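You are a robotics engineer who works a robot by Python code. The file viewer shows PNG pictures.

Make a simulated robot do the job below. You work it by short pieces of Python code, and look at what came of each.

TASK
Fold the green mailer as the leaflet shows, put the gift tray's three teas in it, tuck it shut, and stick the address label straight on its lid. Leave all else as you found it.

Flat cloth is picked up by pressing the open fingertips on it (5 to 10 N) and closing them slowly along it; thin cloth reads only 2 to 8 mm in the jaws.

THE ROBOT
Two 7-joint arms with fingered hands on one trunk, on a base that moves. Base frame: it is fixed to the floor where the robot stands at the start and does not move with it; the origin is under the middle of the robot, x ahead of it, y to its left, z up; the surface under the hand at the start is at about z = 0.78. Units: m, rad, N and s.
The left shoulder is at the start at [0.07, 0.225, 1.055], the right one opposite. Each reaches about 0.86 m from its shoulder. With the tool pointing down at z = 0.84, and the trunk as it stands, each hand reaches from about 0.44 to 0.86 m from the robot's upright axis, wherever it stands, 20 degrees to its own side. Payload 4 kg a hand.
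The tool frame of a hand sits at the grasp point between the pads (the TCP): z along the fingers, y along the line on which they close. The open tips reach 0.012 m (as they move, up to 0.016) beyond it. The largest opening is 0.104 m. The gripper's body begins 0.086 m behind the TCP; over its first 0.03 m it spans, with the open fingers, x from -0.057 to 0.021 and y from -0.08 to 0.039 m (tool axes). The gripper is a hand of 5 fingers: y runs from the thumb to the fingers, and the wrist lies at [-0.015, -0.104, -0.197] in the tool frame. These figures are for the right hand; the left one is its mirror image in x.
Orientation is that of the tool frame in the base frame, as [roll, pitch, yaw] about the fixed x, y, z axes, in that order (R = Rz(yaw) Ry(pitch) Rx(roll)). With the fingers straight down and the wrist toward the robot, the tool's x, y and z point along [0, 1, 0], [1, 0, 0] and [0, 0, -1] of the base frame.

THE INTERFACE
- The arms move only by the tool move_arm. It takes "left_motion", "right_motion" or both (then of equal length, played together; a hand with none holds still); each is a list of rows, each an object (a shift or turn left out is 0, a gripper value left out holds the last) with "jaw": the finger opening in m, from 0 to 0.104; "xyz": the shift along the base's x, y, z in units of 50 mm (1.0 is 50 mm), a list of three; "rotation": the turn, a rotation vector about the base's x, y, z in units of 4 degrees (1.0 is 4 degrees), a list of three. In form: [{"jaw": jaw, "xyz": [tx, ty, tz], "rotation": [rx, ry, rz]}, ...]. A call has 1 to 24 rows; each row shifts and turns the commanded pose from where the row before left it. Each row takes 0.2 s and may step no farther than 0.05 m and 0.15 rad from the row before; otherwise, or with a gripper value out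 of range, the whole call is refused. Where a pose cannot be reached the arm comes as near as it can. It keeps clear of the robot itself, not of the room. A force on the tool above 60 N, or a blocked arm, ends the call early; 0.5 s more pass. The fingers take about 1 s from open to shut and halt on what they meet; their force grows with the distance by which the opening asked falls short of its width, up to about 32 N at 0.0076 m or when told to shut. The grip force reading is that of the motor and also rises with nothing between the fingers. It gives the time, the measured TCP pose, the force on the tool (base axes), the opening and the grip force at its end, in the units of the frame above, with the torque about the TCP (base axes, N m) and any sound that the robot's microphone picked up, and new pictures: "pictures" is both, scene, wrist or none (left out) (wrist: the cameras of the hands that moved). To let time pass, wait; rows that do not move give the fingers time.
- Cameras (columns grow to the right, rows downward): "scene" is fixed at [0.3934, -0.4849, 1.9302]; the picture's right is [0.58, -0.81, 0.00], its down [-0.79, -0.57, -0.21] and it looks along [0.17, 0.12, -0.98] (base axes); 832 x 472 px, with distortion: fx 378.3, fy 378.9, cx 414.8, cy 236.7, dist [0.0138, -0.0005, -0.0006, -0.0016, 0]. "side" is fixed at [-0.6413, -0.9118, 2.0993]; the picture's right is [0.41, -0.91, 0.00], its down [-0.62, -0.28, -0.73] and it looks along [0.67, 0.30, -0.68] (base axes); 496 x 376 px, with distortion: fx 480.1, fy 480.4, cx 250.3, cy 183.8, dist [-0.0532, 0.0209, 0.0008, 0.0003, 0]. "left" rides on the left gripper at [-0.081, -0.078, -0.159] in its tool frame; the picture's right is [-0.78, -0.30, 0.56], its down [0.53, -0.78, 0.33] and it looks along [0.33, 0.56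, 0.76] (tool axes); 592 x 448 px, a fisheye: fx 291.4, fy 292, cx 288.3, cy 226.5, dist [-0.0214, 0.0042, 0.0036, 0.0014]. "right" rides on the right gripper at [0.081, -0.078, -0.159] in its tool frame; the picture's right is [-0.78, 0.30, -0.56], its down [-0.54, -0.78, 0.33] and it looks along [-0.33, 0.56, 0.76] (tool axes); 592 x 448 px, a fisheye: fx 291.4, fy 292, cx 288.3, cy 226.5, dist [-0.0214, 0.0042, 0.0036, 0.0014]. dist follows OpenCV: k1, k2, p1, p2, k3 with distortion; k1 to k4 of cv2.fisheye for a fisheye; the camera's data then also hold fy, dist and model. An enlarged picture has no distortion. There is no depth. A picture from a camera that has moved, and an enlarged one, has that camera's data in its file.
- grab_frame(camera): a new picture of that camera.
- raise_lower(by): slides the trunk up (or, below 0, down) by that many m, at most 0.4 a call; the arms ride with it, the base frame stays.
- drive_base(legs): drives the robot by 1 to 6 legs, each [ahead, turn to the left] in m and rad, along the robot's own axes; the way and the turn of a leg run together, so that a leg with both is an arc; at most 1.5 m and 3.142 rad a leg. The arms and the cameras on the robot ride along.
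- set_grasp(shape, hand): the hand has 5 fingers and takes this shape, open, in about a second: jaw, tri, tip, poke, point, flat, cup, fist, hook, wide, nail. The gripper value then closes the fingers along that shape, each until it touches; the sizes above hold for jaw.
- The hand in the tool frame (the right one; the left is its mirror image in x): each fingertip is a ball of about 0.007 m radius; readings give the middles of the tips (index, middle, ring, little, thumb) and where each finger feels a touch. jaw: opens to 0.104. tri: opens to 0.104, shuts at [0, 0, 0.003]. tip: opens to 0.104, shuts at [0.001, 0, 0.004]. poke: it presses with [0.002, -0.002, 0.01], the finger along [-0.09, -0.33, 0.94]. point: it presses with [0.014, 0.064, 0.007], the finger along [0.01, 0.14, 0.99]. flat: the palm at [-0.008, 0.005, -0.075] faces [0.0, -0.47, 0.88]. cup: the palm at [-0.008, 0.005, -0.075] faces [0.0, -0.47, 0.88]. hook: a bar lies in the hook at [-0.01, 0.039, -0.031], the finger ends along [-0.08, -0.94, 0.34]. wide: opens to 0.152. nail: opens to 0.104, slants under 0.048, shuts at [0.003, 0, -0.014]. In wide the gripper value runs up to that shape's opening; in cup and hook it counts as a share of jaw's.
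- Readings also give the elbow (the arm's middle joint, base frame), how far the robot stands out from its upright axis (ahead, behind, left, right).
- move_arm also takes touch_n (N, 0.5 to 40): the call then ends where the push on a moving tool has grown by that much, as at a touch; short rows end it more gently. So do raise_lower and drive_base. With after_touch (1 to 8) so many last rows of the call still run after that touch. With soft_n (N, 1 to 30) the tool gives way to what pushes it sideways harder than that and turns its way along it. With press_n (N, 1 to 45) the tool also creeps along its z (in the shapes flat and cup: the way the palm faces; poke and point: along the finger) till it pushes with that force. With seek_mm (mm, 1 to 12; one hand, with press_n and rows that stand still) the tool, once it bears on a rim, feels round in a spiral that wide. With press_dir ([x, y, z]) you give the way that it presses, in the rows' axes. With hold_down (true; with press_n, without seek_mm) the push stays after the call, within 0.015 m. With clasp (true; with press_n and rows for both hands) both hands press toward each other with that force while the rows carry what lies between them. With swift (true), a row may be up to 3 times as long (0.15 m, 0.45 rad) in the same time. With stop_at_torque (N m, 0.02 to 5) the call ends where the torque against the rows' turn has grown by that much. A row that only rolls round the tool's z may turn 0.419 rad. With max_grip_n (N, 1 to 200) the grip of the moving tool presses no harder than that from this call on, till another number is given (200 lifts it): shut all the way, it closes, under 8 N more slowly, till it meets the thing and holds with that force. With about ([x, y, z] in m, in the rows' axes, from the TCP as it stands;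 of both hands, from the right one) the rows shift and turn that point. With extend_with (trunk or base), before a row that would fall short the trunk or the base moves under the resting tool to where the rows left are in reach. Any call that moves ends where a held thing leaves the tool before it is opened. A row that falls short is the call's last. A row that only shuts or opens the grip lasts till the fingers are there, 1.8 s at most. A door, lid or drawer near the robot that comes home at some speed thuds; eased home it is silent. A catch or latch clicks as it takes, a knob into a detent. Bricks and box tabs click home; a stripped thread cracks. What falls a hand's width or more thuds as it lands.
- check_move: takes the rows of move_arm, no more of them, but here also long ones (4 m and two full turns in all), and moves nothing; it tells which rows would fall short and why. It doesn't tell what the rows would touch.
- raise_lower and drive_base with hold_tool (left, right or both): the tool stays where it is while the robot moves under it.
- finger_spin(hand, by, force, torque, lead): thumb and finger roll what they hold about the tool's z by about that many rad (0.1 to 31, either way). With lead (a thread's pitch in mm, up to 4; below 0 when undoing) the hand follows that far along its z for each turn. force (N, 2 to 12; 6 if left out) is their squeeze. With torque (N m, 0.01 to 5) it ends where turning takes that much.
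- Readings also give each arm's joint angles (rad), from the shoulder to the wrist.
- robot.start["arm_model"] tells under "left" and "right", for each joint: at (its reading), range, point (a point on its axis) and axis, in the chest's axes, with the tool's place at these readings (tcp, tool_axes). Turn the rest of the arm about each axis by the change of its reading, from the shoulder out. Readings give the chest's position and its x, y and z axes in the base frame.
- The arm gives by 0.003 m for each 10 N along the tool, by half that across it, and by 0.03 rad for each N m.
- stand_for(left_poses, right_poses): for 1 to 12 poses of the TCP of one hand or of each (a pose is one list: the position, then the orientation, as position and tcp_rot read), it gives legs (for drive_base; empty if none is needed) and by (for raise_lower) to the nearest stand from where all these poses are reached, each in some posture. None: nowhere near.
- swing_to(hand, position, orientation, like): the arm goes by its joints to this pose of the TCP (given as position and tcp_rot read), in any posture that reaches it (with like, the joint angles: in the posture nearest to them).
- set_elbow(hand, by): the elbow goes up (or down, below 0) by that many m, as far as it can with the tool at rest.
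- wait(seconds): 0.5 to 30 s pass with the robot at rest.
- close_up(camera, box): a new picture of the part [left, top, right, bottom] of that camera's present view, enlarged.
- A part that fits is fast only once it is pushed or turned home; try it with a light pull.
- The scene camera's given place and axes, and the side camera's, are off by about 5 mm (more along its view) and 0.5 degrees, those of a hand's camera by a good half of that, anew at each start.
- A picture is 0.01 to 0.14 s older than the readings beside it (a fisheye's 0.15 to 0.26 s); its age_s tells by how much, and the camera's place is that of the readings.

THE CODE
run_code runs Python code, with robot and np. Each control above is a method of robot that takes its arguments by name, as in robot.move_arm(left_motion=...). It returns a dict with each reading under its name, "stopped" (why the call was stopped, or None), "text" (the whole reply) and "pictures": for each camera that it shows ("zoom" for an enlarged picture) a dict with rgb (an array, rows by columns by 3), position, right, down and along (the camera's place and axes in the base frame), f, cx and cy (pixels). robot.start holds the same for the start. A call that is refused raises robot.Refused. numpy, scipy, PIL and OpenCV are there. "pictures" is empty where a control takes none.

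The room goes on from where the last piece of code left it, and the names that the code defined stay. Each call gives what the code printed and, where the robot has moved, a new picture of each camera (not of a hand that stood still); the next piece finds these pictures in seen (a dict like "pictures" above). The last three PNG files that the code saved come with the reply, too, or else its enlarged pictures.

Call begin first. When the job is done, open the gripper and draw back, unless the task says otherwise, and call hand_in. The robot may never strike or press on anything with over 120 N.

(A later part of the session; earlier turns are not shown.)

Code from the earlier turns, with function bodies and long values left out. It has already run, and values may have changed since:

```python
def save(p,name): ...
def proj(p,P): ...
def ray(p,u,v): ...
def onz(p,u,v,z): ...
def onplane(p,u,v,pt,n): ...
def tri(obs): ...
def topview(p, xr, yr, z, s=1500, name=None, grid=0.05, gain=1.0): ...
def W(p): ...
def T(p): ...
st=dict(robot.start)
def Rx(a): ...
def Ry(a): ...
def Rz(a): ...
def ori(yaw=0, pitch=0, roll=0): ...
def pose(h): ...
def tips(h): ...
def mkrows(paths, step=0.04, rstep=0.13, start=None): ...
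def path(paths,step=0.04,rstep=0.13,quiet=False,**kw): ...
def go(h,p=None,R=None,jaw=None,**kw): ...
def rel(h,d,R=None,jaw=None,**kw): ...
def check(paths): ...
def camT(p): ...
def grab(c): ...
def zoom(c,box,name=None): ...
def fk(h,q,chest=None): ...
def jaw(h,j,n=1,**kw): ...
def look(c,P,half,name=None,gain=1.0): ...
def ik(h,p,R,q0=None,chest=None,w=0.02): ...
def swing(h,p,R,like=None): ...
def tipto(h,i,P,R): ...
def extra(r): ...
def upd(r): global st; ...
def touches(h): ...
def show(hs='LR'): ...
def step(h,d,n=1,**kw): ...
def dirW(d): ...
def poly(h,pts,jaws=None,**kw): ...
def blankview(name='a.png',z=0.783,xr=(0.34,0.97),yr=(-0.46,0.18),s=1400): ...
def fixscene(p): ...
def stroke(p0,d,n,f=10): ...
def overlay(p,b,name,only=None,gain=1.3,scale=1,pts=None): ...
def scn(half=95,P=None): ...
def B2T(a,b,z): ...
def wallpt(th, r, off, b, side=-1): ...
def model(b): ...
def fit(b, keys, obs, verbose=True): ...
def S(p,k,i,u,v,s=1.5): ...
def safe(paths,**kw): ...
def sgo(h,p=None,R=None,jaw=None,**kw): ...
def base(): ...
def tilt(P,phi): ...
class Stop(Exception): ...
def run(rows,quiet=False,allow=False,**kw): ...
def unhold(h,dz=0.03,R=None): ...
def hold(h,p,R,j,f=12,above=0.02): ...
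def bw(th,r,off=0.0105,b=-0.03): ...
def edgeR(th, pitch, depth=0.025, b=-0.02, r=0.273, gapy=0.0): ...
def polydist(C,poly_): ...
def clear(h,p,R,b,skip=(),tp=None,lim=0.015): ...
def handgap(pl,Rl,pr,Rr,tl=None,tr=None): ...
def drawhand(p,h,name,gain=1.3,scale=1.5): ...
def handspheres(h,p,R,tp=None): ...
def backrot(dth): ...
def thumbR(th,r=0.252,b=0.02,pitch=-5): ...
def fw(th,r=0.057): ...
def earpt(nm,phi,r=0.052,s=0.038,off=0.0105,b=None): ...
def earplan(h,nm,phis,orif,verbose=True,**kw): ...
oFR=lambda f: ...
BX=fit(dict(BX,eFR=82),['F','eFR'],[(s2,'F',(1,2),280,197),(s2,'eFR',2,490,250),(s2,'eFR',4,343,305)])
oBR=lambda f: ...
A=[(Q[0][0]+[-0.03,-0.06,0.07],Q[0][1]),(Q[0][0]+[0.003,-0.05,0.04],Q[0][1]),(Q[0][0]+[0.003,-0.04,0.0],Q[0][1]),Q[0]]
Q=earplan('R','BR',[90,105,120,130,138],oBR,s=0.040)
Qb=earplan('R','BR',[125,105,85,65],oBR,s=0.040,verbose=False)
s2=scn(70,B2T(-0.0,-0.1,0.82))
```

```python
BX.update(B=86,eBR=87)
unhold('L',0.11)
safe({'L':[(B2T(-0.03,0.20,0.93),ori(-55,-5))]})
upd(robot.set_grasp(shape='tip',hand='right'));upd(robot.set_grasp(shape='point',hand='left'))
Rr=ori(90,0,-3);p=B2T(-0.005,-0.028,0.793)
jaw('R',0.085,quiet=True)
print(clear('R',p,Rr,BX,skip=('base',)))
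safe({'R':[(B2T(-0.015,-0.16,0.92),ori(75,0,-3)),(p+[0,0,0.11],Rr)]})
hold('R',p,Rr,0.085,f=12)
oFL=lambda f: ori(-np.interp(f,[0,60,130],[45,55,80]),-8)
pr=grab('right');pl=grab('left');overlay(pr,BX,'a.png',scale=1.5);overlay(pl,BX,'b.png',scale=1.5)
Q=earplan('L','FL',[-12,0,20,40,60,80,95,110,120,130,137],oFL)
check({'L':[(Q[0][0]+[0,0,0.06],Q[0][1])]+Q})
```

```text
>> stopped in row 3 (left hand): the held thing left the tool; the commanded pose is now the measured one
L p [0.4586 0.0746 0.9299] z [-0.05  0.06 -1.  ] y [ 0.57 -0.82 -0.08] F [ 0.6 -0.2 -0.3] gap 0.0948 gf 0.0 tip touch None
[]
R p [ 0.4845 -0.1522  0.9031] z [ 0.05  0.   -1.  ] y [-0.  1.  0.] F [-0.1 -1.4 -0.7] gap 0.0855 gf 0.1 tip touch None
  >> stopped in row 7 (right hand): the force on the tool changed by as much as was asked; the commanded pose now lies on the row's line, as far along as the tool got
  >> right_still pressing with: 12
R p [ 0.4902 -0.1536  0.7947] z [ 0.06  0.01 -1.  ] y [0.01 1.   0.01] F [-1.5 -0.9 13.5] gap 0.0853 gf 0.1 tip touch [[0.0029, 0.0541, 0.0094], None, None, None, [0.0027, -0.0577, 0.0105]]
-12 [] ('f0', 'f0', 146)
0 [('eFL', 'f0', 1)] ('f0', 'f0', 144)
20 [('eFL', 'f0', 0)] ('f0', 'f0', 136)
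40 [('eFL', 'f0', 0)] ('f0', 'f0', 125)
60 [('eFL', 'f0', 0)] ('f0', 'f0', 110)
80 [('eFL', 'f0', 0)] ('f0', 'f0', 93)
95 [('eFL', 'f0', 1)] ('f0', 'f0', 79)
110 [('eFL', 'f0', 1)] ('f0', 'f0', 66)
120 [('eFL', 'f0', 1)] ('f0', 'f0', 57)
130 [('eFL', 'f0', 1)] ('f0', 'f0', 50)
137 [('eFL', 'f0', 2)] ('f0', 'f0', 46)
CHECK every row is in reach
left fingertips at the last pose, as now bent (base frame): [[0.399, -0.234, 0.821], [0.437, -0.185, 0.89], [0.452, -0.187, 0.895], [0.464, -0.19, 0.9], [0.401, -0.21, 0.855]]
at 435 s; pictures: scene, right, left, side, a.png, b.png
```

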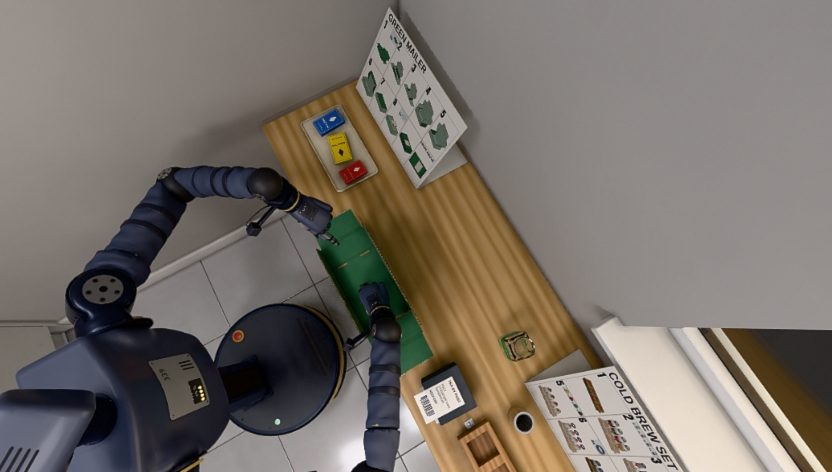

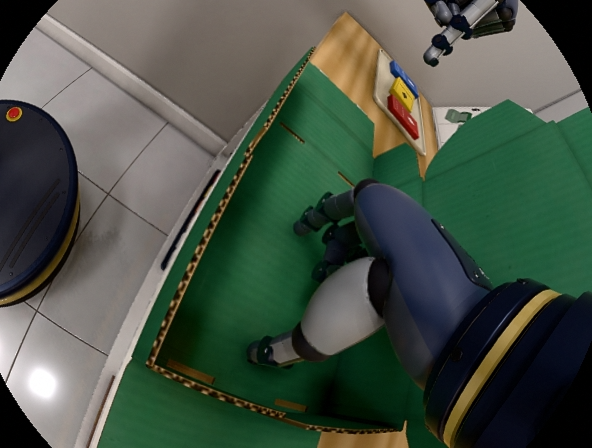

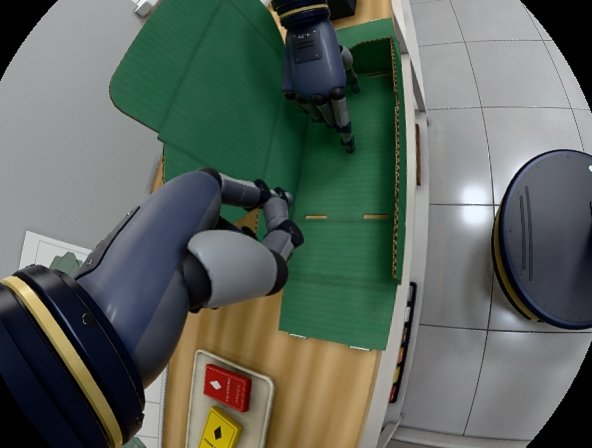

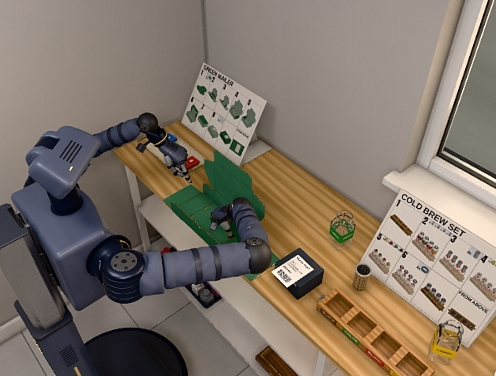

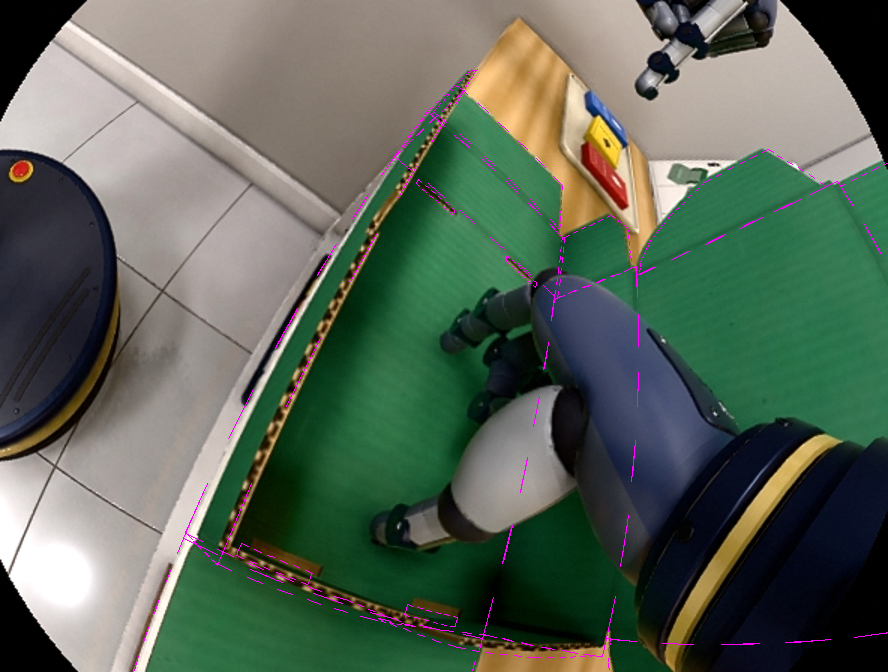

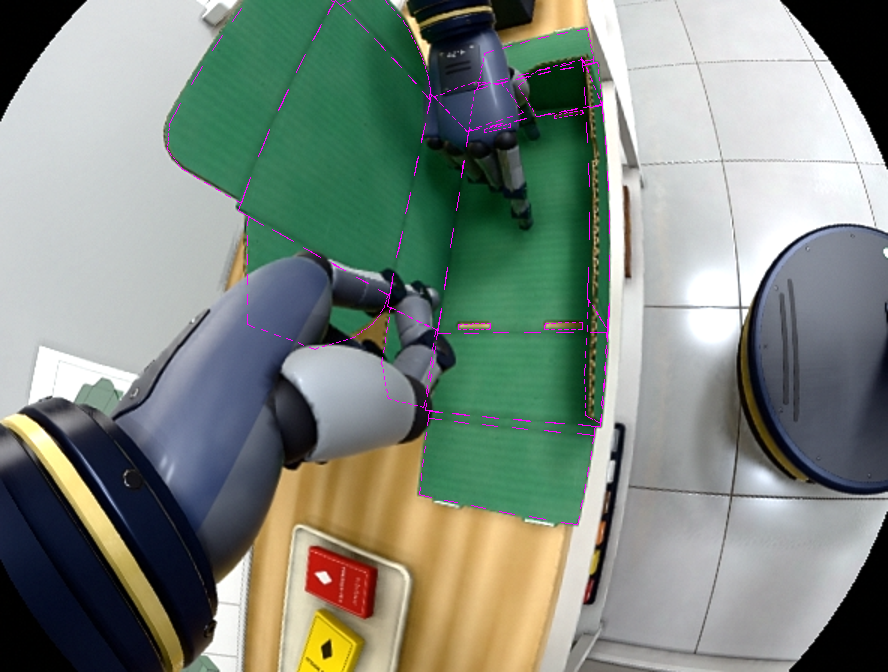

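```python
upd(robot.wait(seconds=0.5));print(st['left_fingertips'])
Q=earplan('L','FL',[-12,0,20,40,60,80,95,110,120,130,136],oFL,verbose=False)
safe({'L':[(Q[0][0]+[0,0,0.06],Q[0][1]),Q[0]]})
safe({'L':Q[1:]})
overlay(grab('left'),dict(BX,eFL=135),'a.png',scale=1.5)
safe({'L':[Q[8],Q[7],Q[6],Q[5],Q[4],(Q[4][0]+[0,0.03,0.07],Q[4][1])]})
s2=scn(70,B2T(-0.0,0.1,0.82));overlay(s2,dict(BX,eFL=90),'c.png')
oBL=lambda f: ori(-np.interp(f,[0,45,90,135],[80,60,35,15]),np.interp(f,[0,60,100,135],[8,0,-6,-6]))
BX['eFL']=90
Q=earplan('L','BL',[-15,0,20,45,70],oBL,s=0.040)
```

```text
[[-0.0137, 0.0597, 0.0032], [0.0104, -0.0066, -0.0573], [0.0252, -0.0086, -0.0613], [0.0365, -0.0101, -0.0669], [-0.0186, 0.031, -0.0268]]
  >> right_still pressing with: 12
L p [0.3633 0.0855 0.834 ] z [-0.1   0.1  -0.99] y [ 0.7  -0.7  -0.14] F [-0.   1.2 -0.2] gap 0.0002 gf 0.0 point touch None
  >> right_still pressing with: 12
L p [0.4646 0.0196 0.8312] z [-0.02  0.13 -0.99] y [ 0.18 -0.98 -0.13] F [0.2 0.9 0.8] gap 0.0002 gf 0.1 point touch [[-0.0188, 0.0687, -0.0024], None, None, None, None]
  >> right_still pressing with: 12
L p [0.4311 0.1055 0.9007] z [-0.08  0.11 -0.99] y [ 0.56 -0.81 -0.14] F [-0.3 -0.   0.1] gap 0.096 gf 0.0 point touch None
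-15 [] ('f0', 'palm', 157)
0 [('eBL', 'f0', 2)] ('tip0', 'f0', 154)
20 [('eBL', 'f0', 2)] ('tip0', 'f0', 145)
45 [('eBL', 'f0', 2)] ('tip0', 'f0', 129)
70 [('eBL', 'f0', 2)] ('tip0', 'f0', 109)
at 442 s; pictures: scene, left, side, a.png, c.png
```

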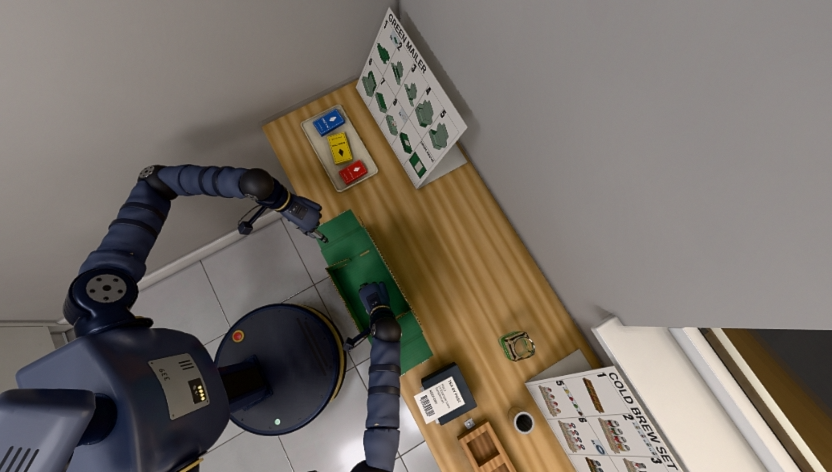

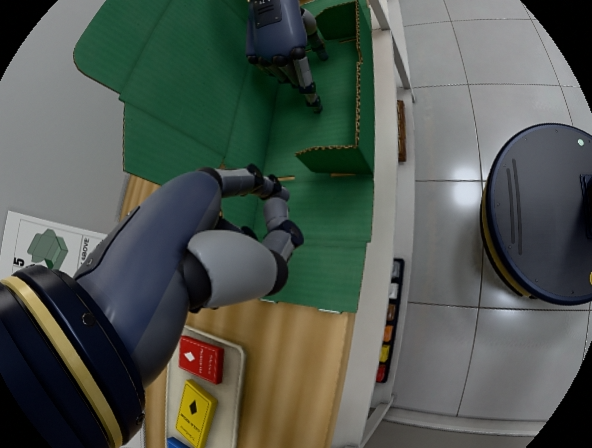

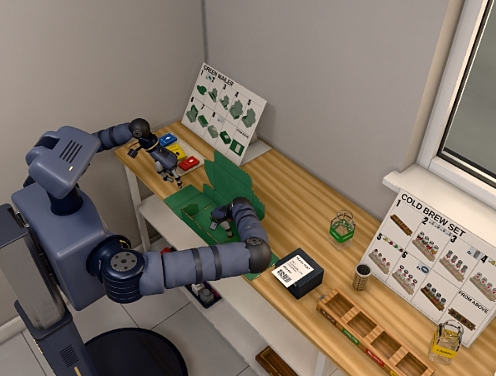

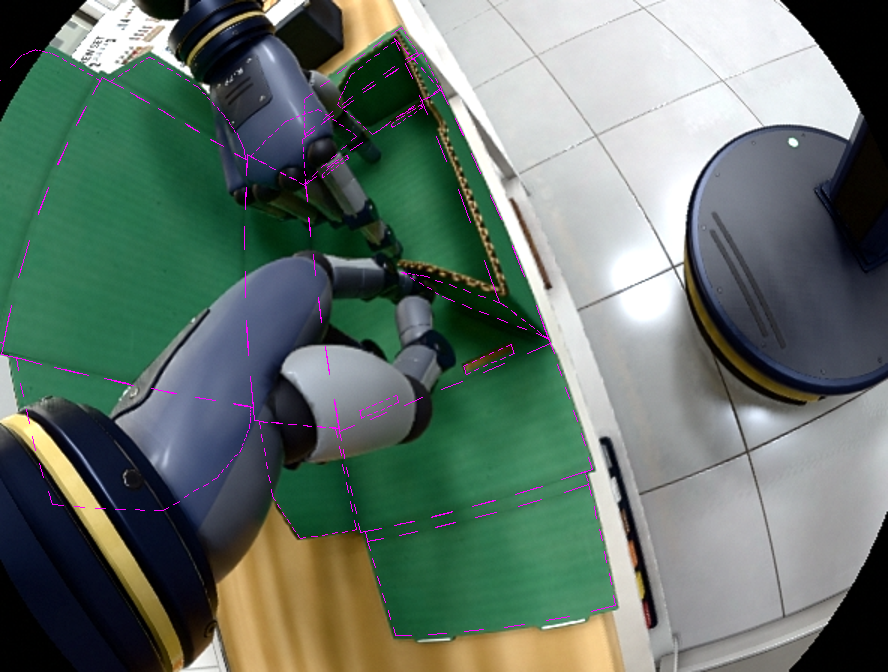

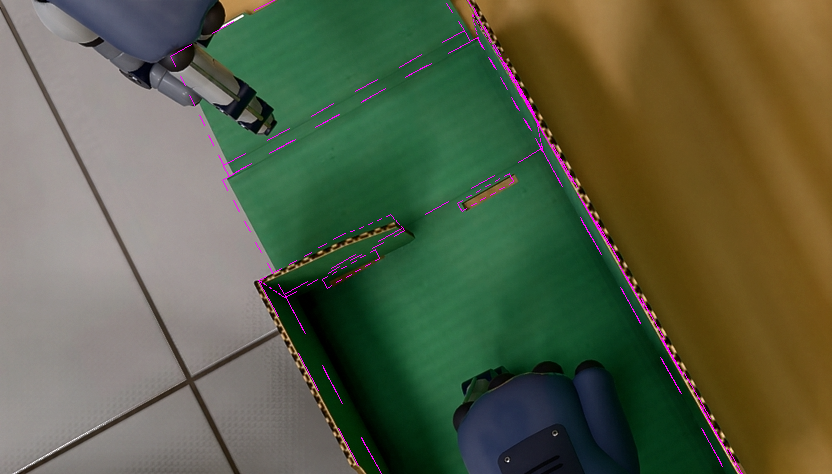

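```python
print(st['left_fingertips'])
BX['eFL']=94
Q=earplan('L','BL',[-15,0,20,45,70],oBL,s=0.040,verbose=False)
A=[(Q[0][0]+[-0.03,0.06,0.07],Q[0][1]),(Q[0][0]+[0.003,0.05,0.04],Q[0][1]),(Q[0][0]+[0.003,0.04,0.0],Q[0][1]),Q[0]]
print([clear('L',*q,BX) for q in A])
safe({'L':A})
safe({'L':Q[1:]})
BX['B']=90
Q=earplan('L','BL',[88,105,120,130,137],oBL,s=0.040)
safe({'L':Q})
overlay(grab('left'),dict(BX,eBL=135),'a.png',scale=1.5)
Qb=earplan('L','BL',[125,105,85,65],oBL,s=0.040,verbose=False)
safe({'L':Qb+[(Qb[-1][0]+[-0.02,0.04,0.06],Qb[-1][1])]})
BX['B']=86
s2=scn(70,B2T(-0.0,0.1,0.82));overlay(s2,dict(BX,eBL=90),'c.png')
```

```text
[[-0.0133, 0.0622, -0.0003], [0.0104, -0.0066, -0.0573], [0.0252, -0.0086, -0.0613], [0.0365, -0.0101, -0.0669], [-0.0186, 0.031, -0.0268]]
[[], [], [], [('eBL', 'tip4', 13)]]
  >> right_still pressing with: 12
L p [0.5943 0.1003 0.813 ] z [ 0.02 -0.13 -0.99] y [ 0.18 -0.98  0.13] F [ 0.   0.  -0.6] gap 0.096 gf 0.1 point touch None
  >> right_still pressing with: 12
L p [0.4885 0.0702 0.8275] z [-0.01  0.02 -1.  ] y [ 0.69 -0.72 -0.02] F [0.8 0.7 0.2] gap 0.096 gf 0.1 point touch [[-0.0193, 0.0689, -0.0028], None, None, None, None]
88 [('eBL', 'f0', 2)] ('tip0', 'f0', 89)
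105 [('eBL', 'f0', 1)] ('tip0', 'f0', 74)
120 [('eFL', 'thumb', 5), ('eBL', 'f0', 1)] ('tip0', 'f0', 62)
130 [('eBL', 'f0', 1)] ('tip4', 'f0', 55)
137 [('eBL', 'f0', 0)] ('tip4', 'f0', 49)
  >> right_still pressing with: 12
L p [ 0.4662 -0.0131  0.8309] z [-0.1   0.02 -0.99] y [ 0.96 -0.26 -0.1 ] F [-0.5  1.2 -0.3] gap 0.096 gf 0.0 point touch [[-0.0184, 0.0675, -0.0026], None, None, None, None]
  >> right_still pressing with: 12
L p [0.4714 0.1153 0.8834] z [-0.01  0.02 -1.  ] y [ 0.66 -0.75 -0.02] F [ 0.3  0.1 -0.7] gap 0.096 gf 0.0 point touch None
at 451 s; pictures: scene, left, side, a.png, c.png
```

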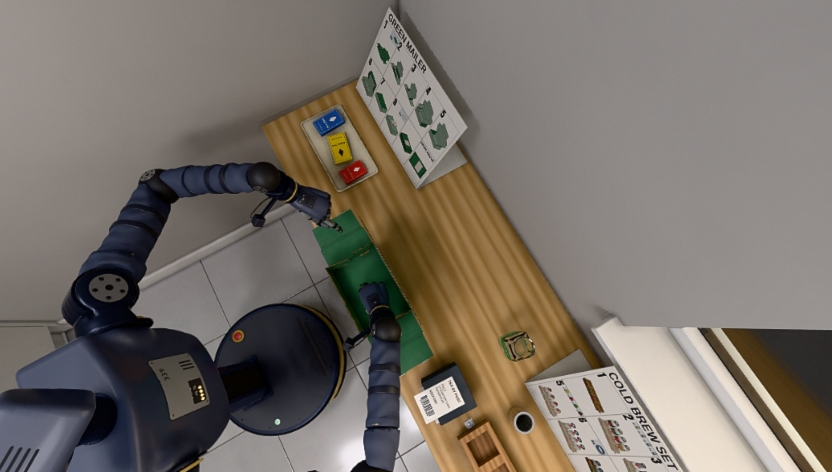

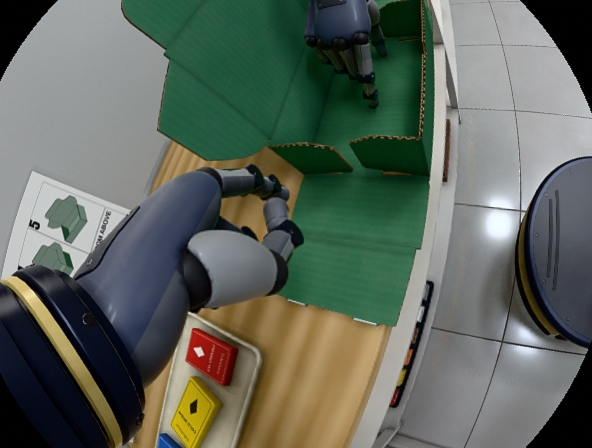

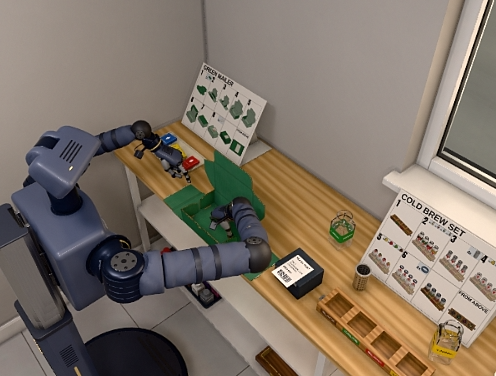

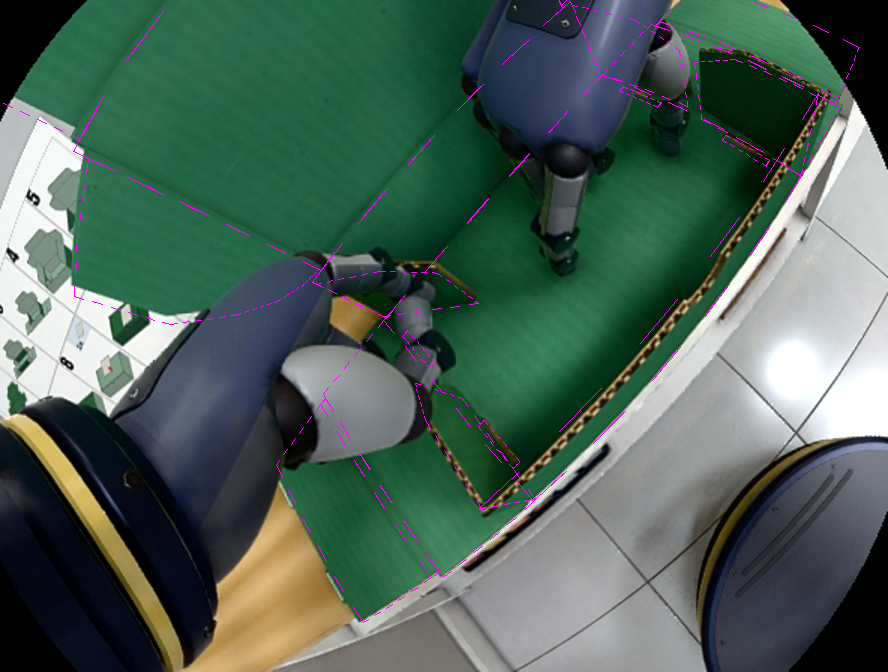

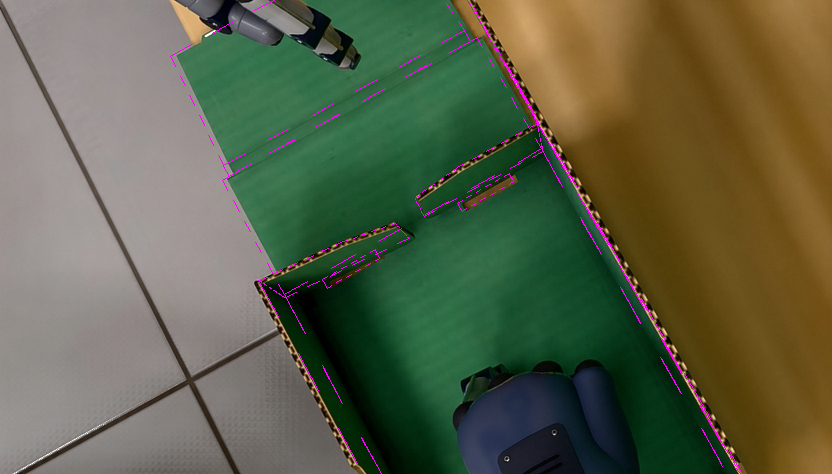

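```python
BX.update(eBL=89,eFL=96)
Rl=ori(-25,-15)
Q=[(tipto('L',0,earpt('FL',f,r=0.045,s=0.049,off=-0.0085),Rl),Rl) for f in (108,96,86,78)]
print([clear('L',*q,dict(BX,eFL=min(96,f))) for q,f in zip(Q,(108,96,86,78))],handgap(*Q[0],*pose('R')))
safe({'L':[(Q[0][0]+[0,0.03,0.06],Rl),(Q[0][0]+[0,0,0.04],Rl),Q[0]]},quiet=True)
safe({'L':Q[1:]})
safe({'L':[Q[1],Q[0],(Q[0][0]+[0,0,0.04],Rl),(Q[0][0]+[-0.02,0.10,0.06],ori(-40,0))]},quiet=True)
s2=scn(70,B2T(-0.0,0.1,0.82));overlay(s2,dict(BX,eFL=90),'c.png')
def sidept(ss,th,r,a,off=0.0115):
    t=np.radians(th);return B2T(a,ss*(0.115+r*np.cos(t)+off*np.sin(t)),0.783+r*np.sin(t)-off*np.cos(t))
SP=[(-8,0.058,-0.070,66,25),(0,0.058,-0.070,66,25),(10,0.058,-0.070,66,25),(20,0.058,-0.068,66,25),(30,0.06,-0.060,62,28),(42,0.075,-0.056,55,32),(55,0.095,-0.054,48,35),(68,0.11,-0.052,40,35),(80,0.12,-0.05,33,35),(90,0.125,-0.05,30,35)]
def sideplan(h,SP):
    ss=1 if h=='L' else -1;Q=[]
    for th,r,a,pit,yw in SP:
        R=ori(-ss*yw,pit);p=tipto(h,0,sidept(ss,th,r,a),R);Q.append((p,R))
        print(th,clear(h,p,R,dict(BX,**{'s'+h:max(th,0)}),lim=0.008))
    return Q
Q=sideplan('L',SP)
A=[(Q[0][0]+[-0.05,0.0,0.12],ori(-25,35)),(Q[0][0]+[-0.04,0.0,0.03],Q[0][1]),(Q[0][0]+[-0.03,0.0,0.0],Q[0][1])]
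check({'L':A+Q})
```

```text
[[('F', 'tip4', 14), ('eFL', 'tip0', 11)], [('eFL', 'tip0', 2)], [('eFL', 'tip0', 2)], [('eFL', 'tip0', 1)]] ('f0', 'f0', 53)
  >> right_still pressing with: 12
  >> right_still pressing with: 12
L p [0.4153 0.0268 0.8485] z [-0.23  0.11 -0.97] y [ 0.87 -0.41 -0.25] F [ 0.9 -0.1  0.3] gap 0.096 gf 0.0 point touch None
  >> right_still pressing with: 12
-8 [('sL', 'f0', 6)]
0 [('sL', 'tip0', 0), ('tL', 'tip0', 4)]
10 [('sL', 'tip0', 1), ('tL', 'tip0', 5)]
20 [('sL', 'f0', 1), ('tL', 'tip0', 4), ('iL', 'f0', 7)]
30 [('sL', 'f0', 0), ('tL', 'f0', 0), ('iL', 'f0', 1)]
42 [('sL', 'tip0', 6), ('tL', 'tip0', 4), ('iL', 'f0', 1)]
55 [('iL', 'f0', 3)]
68 [('iL', 'tip0', 5)]
80 [('iL', 'tip0', 5)]
90 [('iL', 'tip0', 5)]
CHECK every row is in reach
left fingertips at the last pose, as now bent (base frame): [[0.4, -0.185, 0.906], [0.377, -0.096, 0.921], [0.388, -0.084, 0.924], [0.397, -0.076, 0.928], [0.377, -0.151, 0.914]]
at 456 s; pictures: scene, left, side, c.png
```

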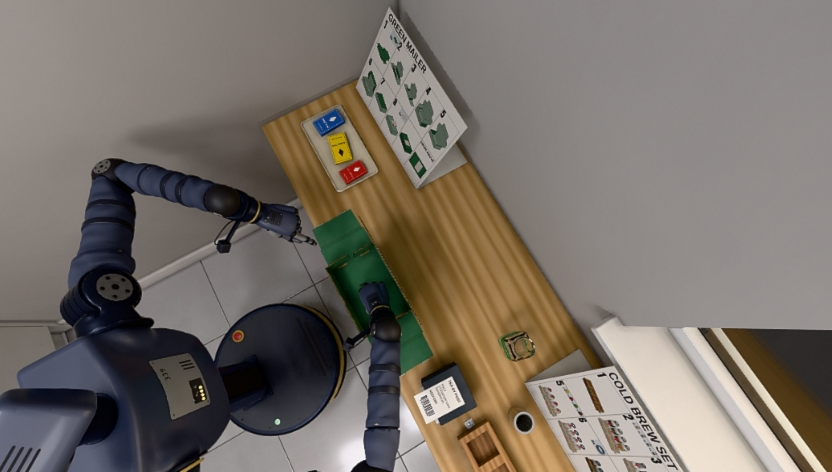

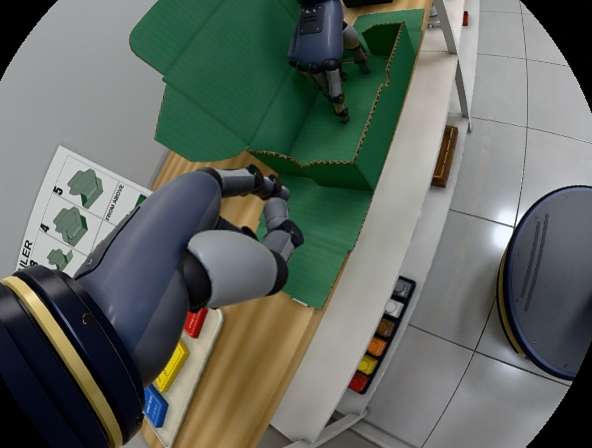

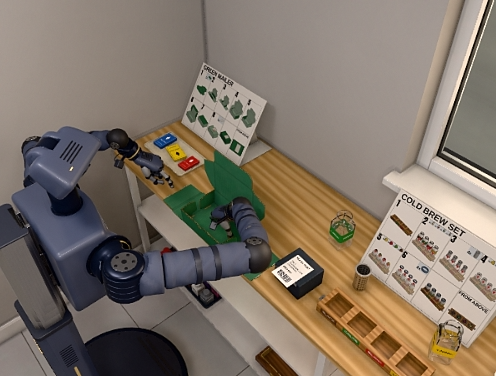

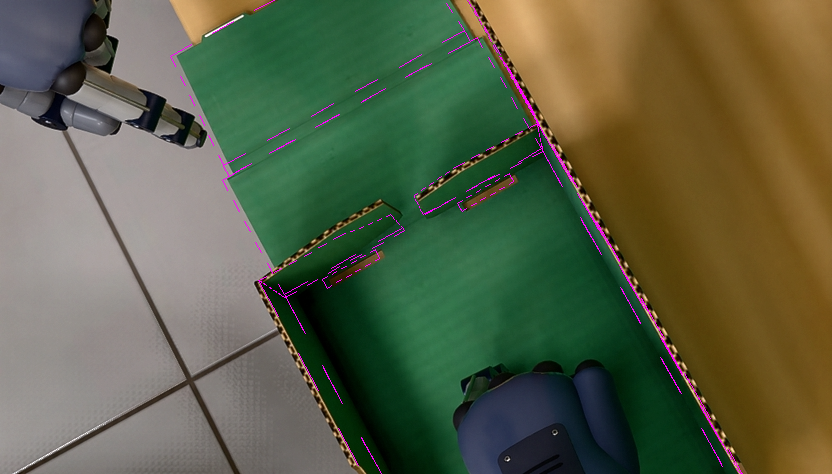

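```python
Qe=earplan('L','FL',[68,80,89],oFL,verbose=False)
safe({'L':[(Qe[0][0]+[0,0.01,0.05],Qe[0][1])]+Qe},quiet=True)
safe({'L':[Qe[0],(Qe[0][0]+[-0.04,0.05,0.06],ori(-35,10))]},quiet=True)
s2=scn(70,B2T(-0.0,0.1,0.82));overlay(s2,dict(BX,eFL=90),'c.png')
unhold('R',0.012)
hold('R',B2T(-0.012,0.005,0.793),ori(90,0,-3),0.085,f=16,above=0.012)
BX['eFL']=90
Q=sideplan('L',SP[:1])
safe({'L':A})
pl=grab('left');overlay(pl,BX,'a.png',scale=1.5,pts=[sidept(1,-8,0.058,-0.07)])
look('left',sidept(1,0,0.058,-0.07),60,'b.png',gain=1.3)
```

```text
>> right_still pressing with: 12
  >> right_still pressing with: 12
  >> stopped in row 5 (right hand): the force on the tool changed by as much as was asked; the commanded pose now lies on the row's line, as far along as the tool got
  >> right_still pressing with: 16
R p [ 0.4811 -0.1185  0.7934] z [ 0.05  0.01 -1.  ] y [-0.    1.    0.01] F [-1.8 -2.6 14.9] gap 0.0854 gf 0.0 tip touch [[0.0028, 0.0536, 0.0107], None, None, None, [0.0041, -0.0564, 0.0108]]
-8 [('sL', 'f0', 6)]
  >> right_still pressing with: 16
L p [0.3733 0.0686 0.7071] z [ 0.83 -0.39 -0.4 ] y [ 0.37 -0.17  0.91] F [ 0.   0.  -0.3] gap 0.096 gf 0.0 point touch None
at 467 s; pictures: scene, right, left, side, c.png, a.png, b.png
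```

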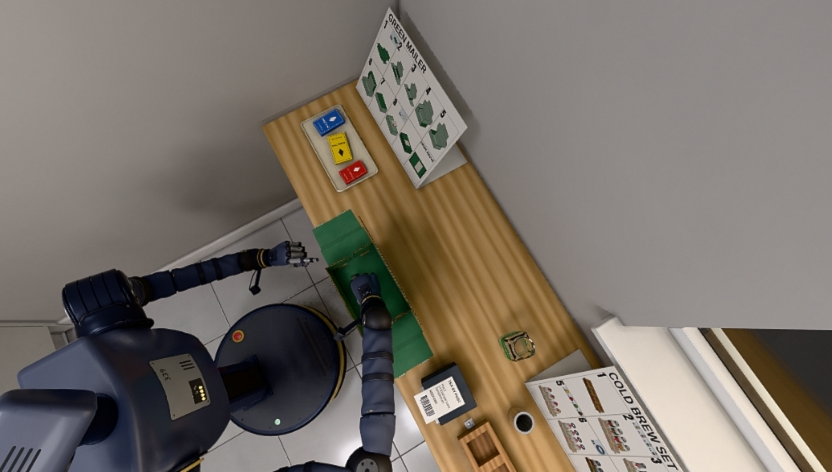

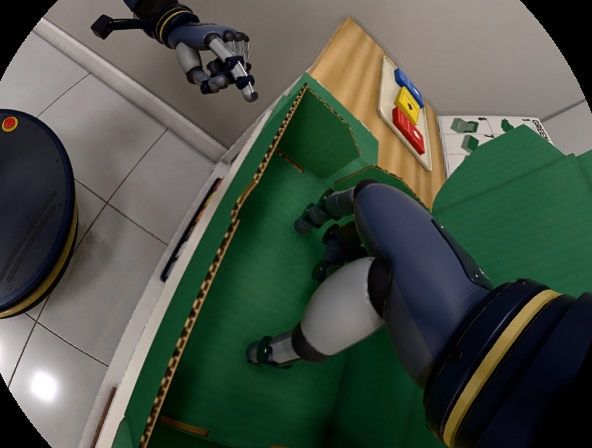

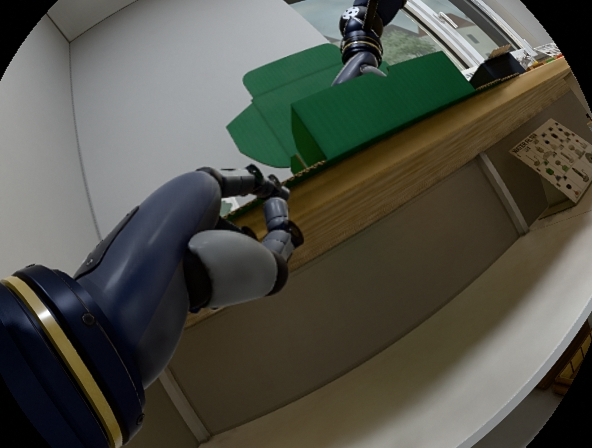

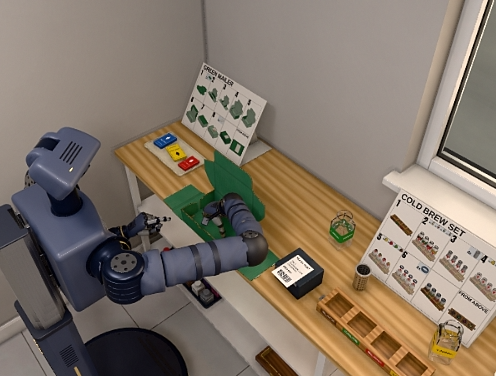

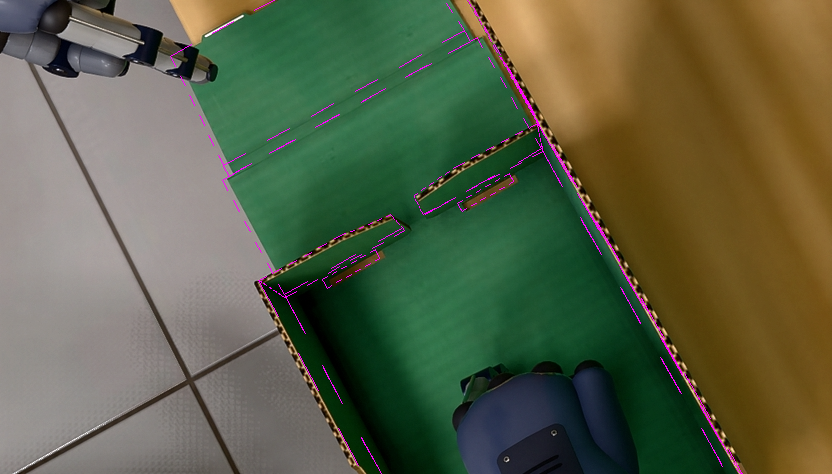

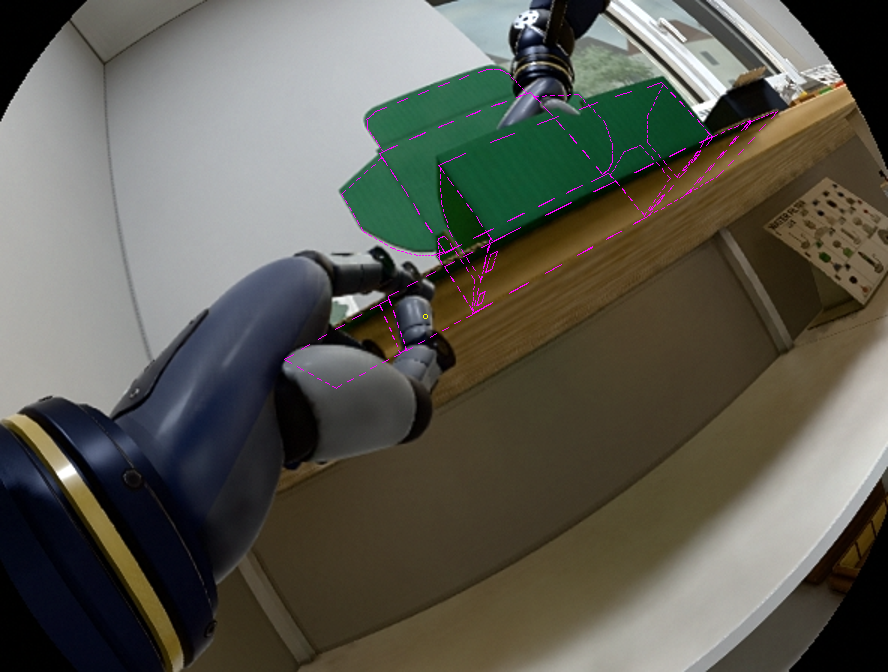

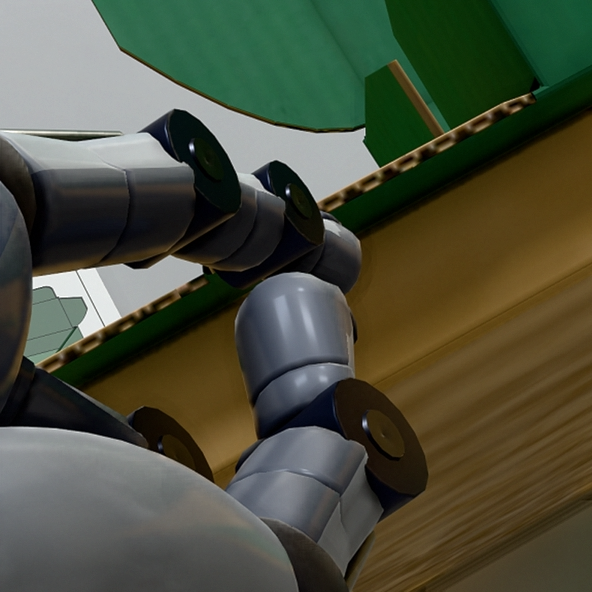

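```python
SP=[(-8,0.058,-0.070,70,25),(0,0.058,-0.068,70,25),(10,0.058,-0.068,70,25),(20,0.058,-0.064,70,25),(30,0.06,-0.058,66,28),(42,0.075,-0.056,55,32),(55,0.095,-0.054,48,35),(68,0.11,-0.052,40,35),(80,0.12,-0.05,33,35),(88,0.125,-0.05,30,35)]
Q=sideplan('L',SP)
go('L',Q[0][0]+[-0.012,0,0],Q[0][1],quiet=True)
r=rel('L',[0.02,0,0],step=0.002,touch_n=1.5);print(np.round(tips('L')[0],4),sidept(1,-8,0.058,-0.070))
if r['stopped']: step('L',[-0.002,0,0])
u0=tips('L')[0][0];du=u0-sidept(1,0,0.058,-0.068)[0];print(du)
path({'L':[(q[0]+[du,0,0],q[1]) for q in Q[1:3]]})
path({'L':[(q[0]+[max(du,0),0,0],q[1]) for q in Q[3:5]]})
overlay(grab('left'),dict(BX,sL=30),'a.png',scale=1.5)
```

```text
-8 [('sL', 'f0', 7)]
0 [('sL', 'f0', 0), ('tL', 'tip0', 4), ('iL', 'f0', 8)]
10 [('sL', 'f0', 1), ('tL', 'tip0', 4), ('iL', 'f0', 7)]
20 [('sL', 'f0', 0), ('tL', 'f0', 2), ('iL', 'f0', 5)]
30 [('sL', 'f0', 1), ('tL', 'f0', 1), ('iL', 'f0', 2)]
42 [('sL', 'tip0', 6), ('tL', 'tip0', 4), ('iL', 'f0', 1)]
55 [('iL', 'f0', 3)]
68 [('iL', 'tip0', 5)]
80 [('iL', 'tip0', 5)]
88 [('iL', 'tip0', 4)]
  >> right_still pressing with: 16
  >> right_still pressing with: 16 | stopped in row 10 (left hand): the force on the tool changed by as much as was asked; the commanded pose now lies on the row's line, as far along as the tool got
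L p [0.4092 0.0685 0.7056] z [ 0.85 -0.4  -0.34] y [ 0.31 -0.14  0.94] F [-1.5  0.8  0.5] gap 0.0002 gf 0.1 point touch [[-0.0116, 0.0679, 0.0055], None, None, None, None]
[0.4229 0.046  0.7643] [0.41956628 0.0446629  0.76353988]
  >> right_still pressing with: 16
L p [0.4068 0.0689 0.7045] z [ 0.85 -0.4  -0.34] y [ 0.31 -0.14  0.94] F [-0.1 -0.  -0.9] gap 0.0002 gf 0.0 point touch None
-0.0014349181810620615
  >> right_still pressing with: 16
L p [0.4068 0.07   0.722 ] z [ 0.85 -0.4  -0.35] y [ 0.31 -0.14  0.94] F [ 0.2 -0.6 -0.6] gap 0.0959 gf 0.1 point touch [[-0.0138, 0.0671, -0.0067], None, None, None, None]
  >> right_still pressing with: 16
L p [0.4158 0.0727 0.7472] z [ 0.81 -0.43 -0.4 ] y [ 0.35 -0.2   0.92] F [-1.4 -0.2 -1.7] gap 0.0959 gf 0.1 point touch [[-0.0178, 0.0685, -0.0029], None, None, None, None]
at 473 s; pictures: scene, left, side, a.png
```

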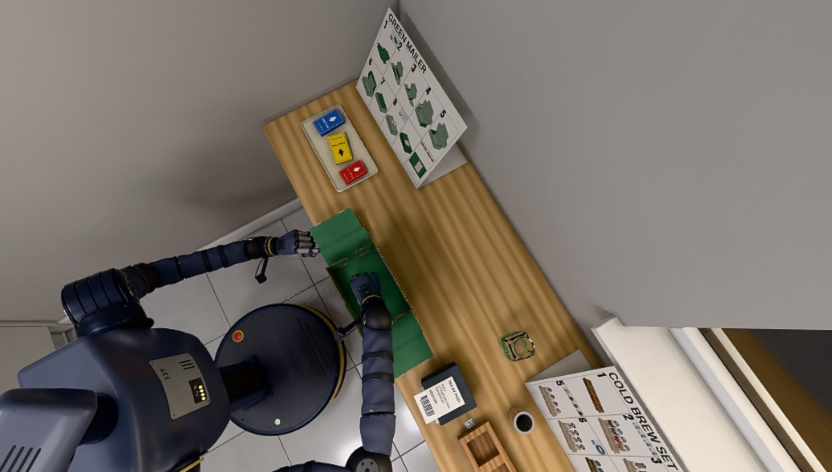

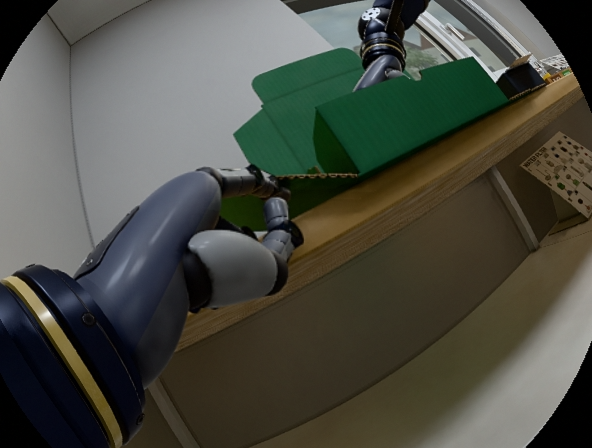

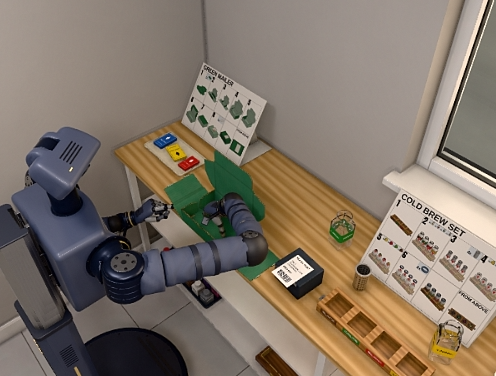

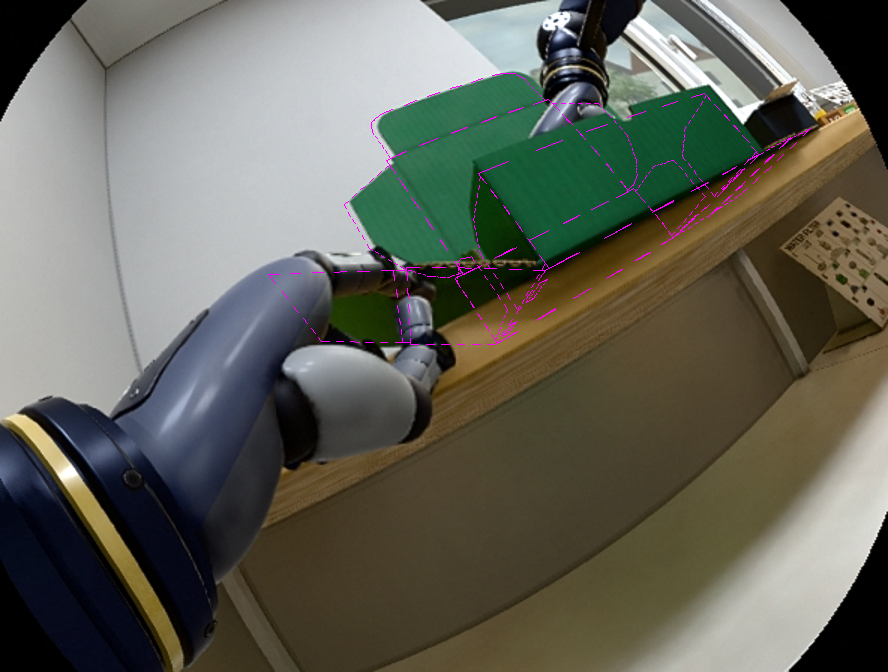

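```python
safe({'L':Q[5:8]})
safe({'L':Q[8:]})
overlay(grab('left'),dict(BX,sL=88),'a.png',scale=1.5);overlay(grab('right'),dict(BX,sL=88),'b.png',scale=1.5)
s2=scn(70,B2T(-0.0,0.1,0.82));overlay(s2,dict(BX,sL=88),'c.png')
```

```text
>> right_still pressing with: 16
L p [0.4071 0.0807 0.8423] z [ 0.53 -0.37 -0.77] y [ 0.63 -0.43  0.64] F [0.7 0.6 0.3] gap 0.0 gf 0.1 point touch [[-0.0185, 0.0704, 0.0042], None, None, None, None]
  >> right_still pressing with: 16
L p [0.4037 0.0474 0.8764] z [ 0.41 -0.28 -0.87] y [ 0.71 -0.5   0.5 ] F [-1.7  1.3 -0.8] gap 0.0 gf 0.1 point touch [[-0.0179, 0.0677, 0.004], None, None, None, None]
at 476 s; pictures: scene, left, side, a.png, b.png, c.png
```

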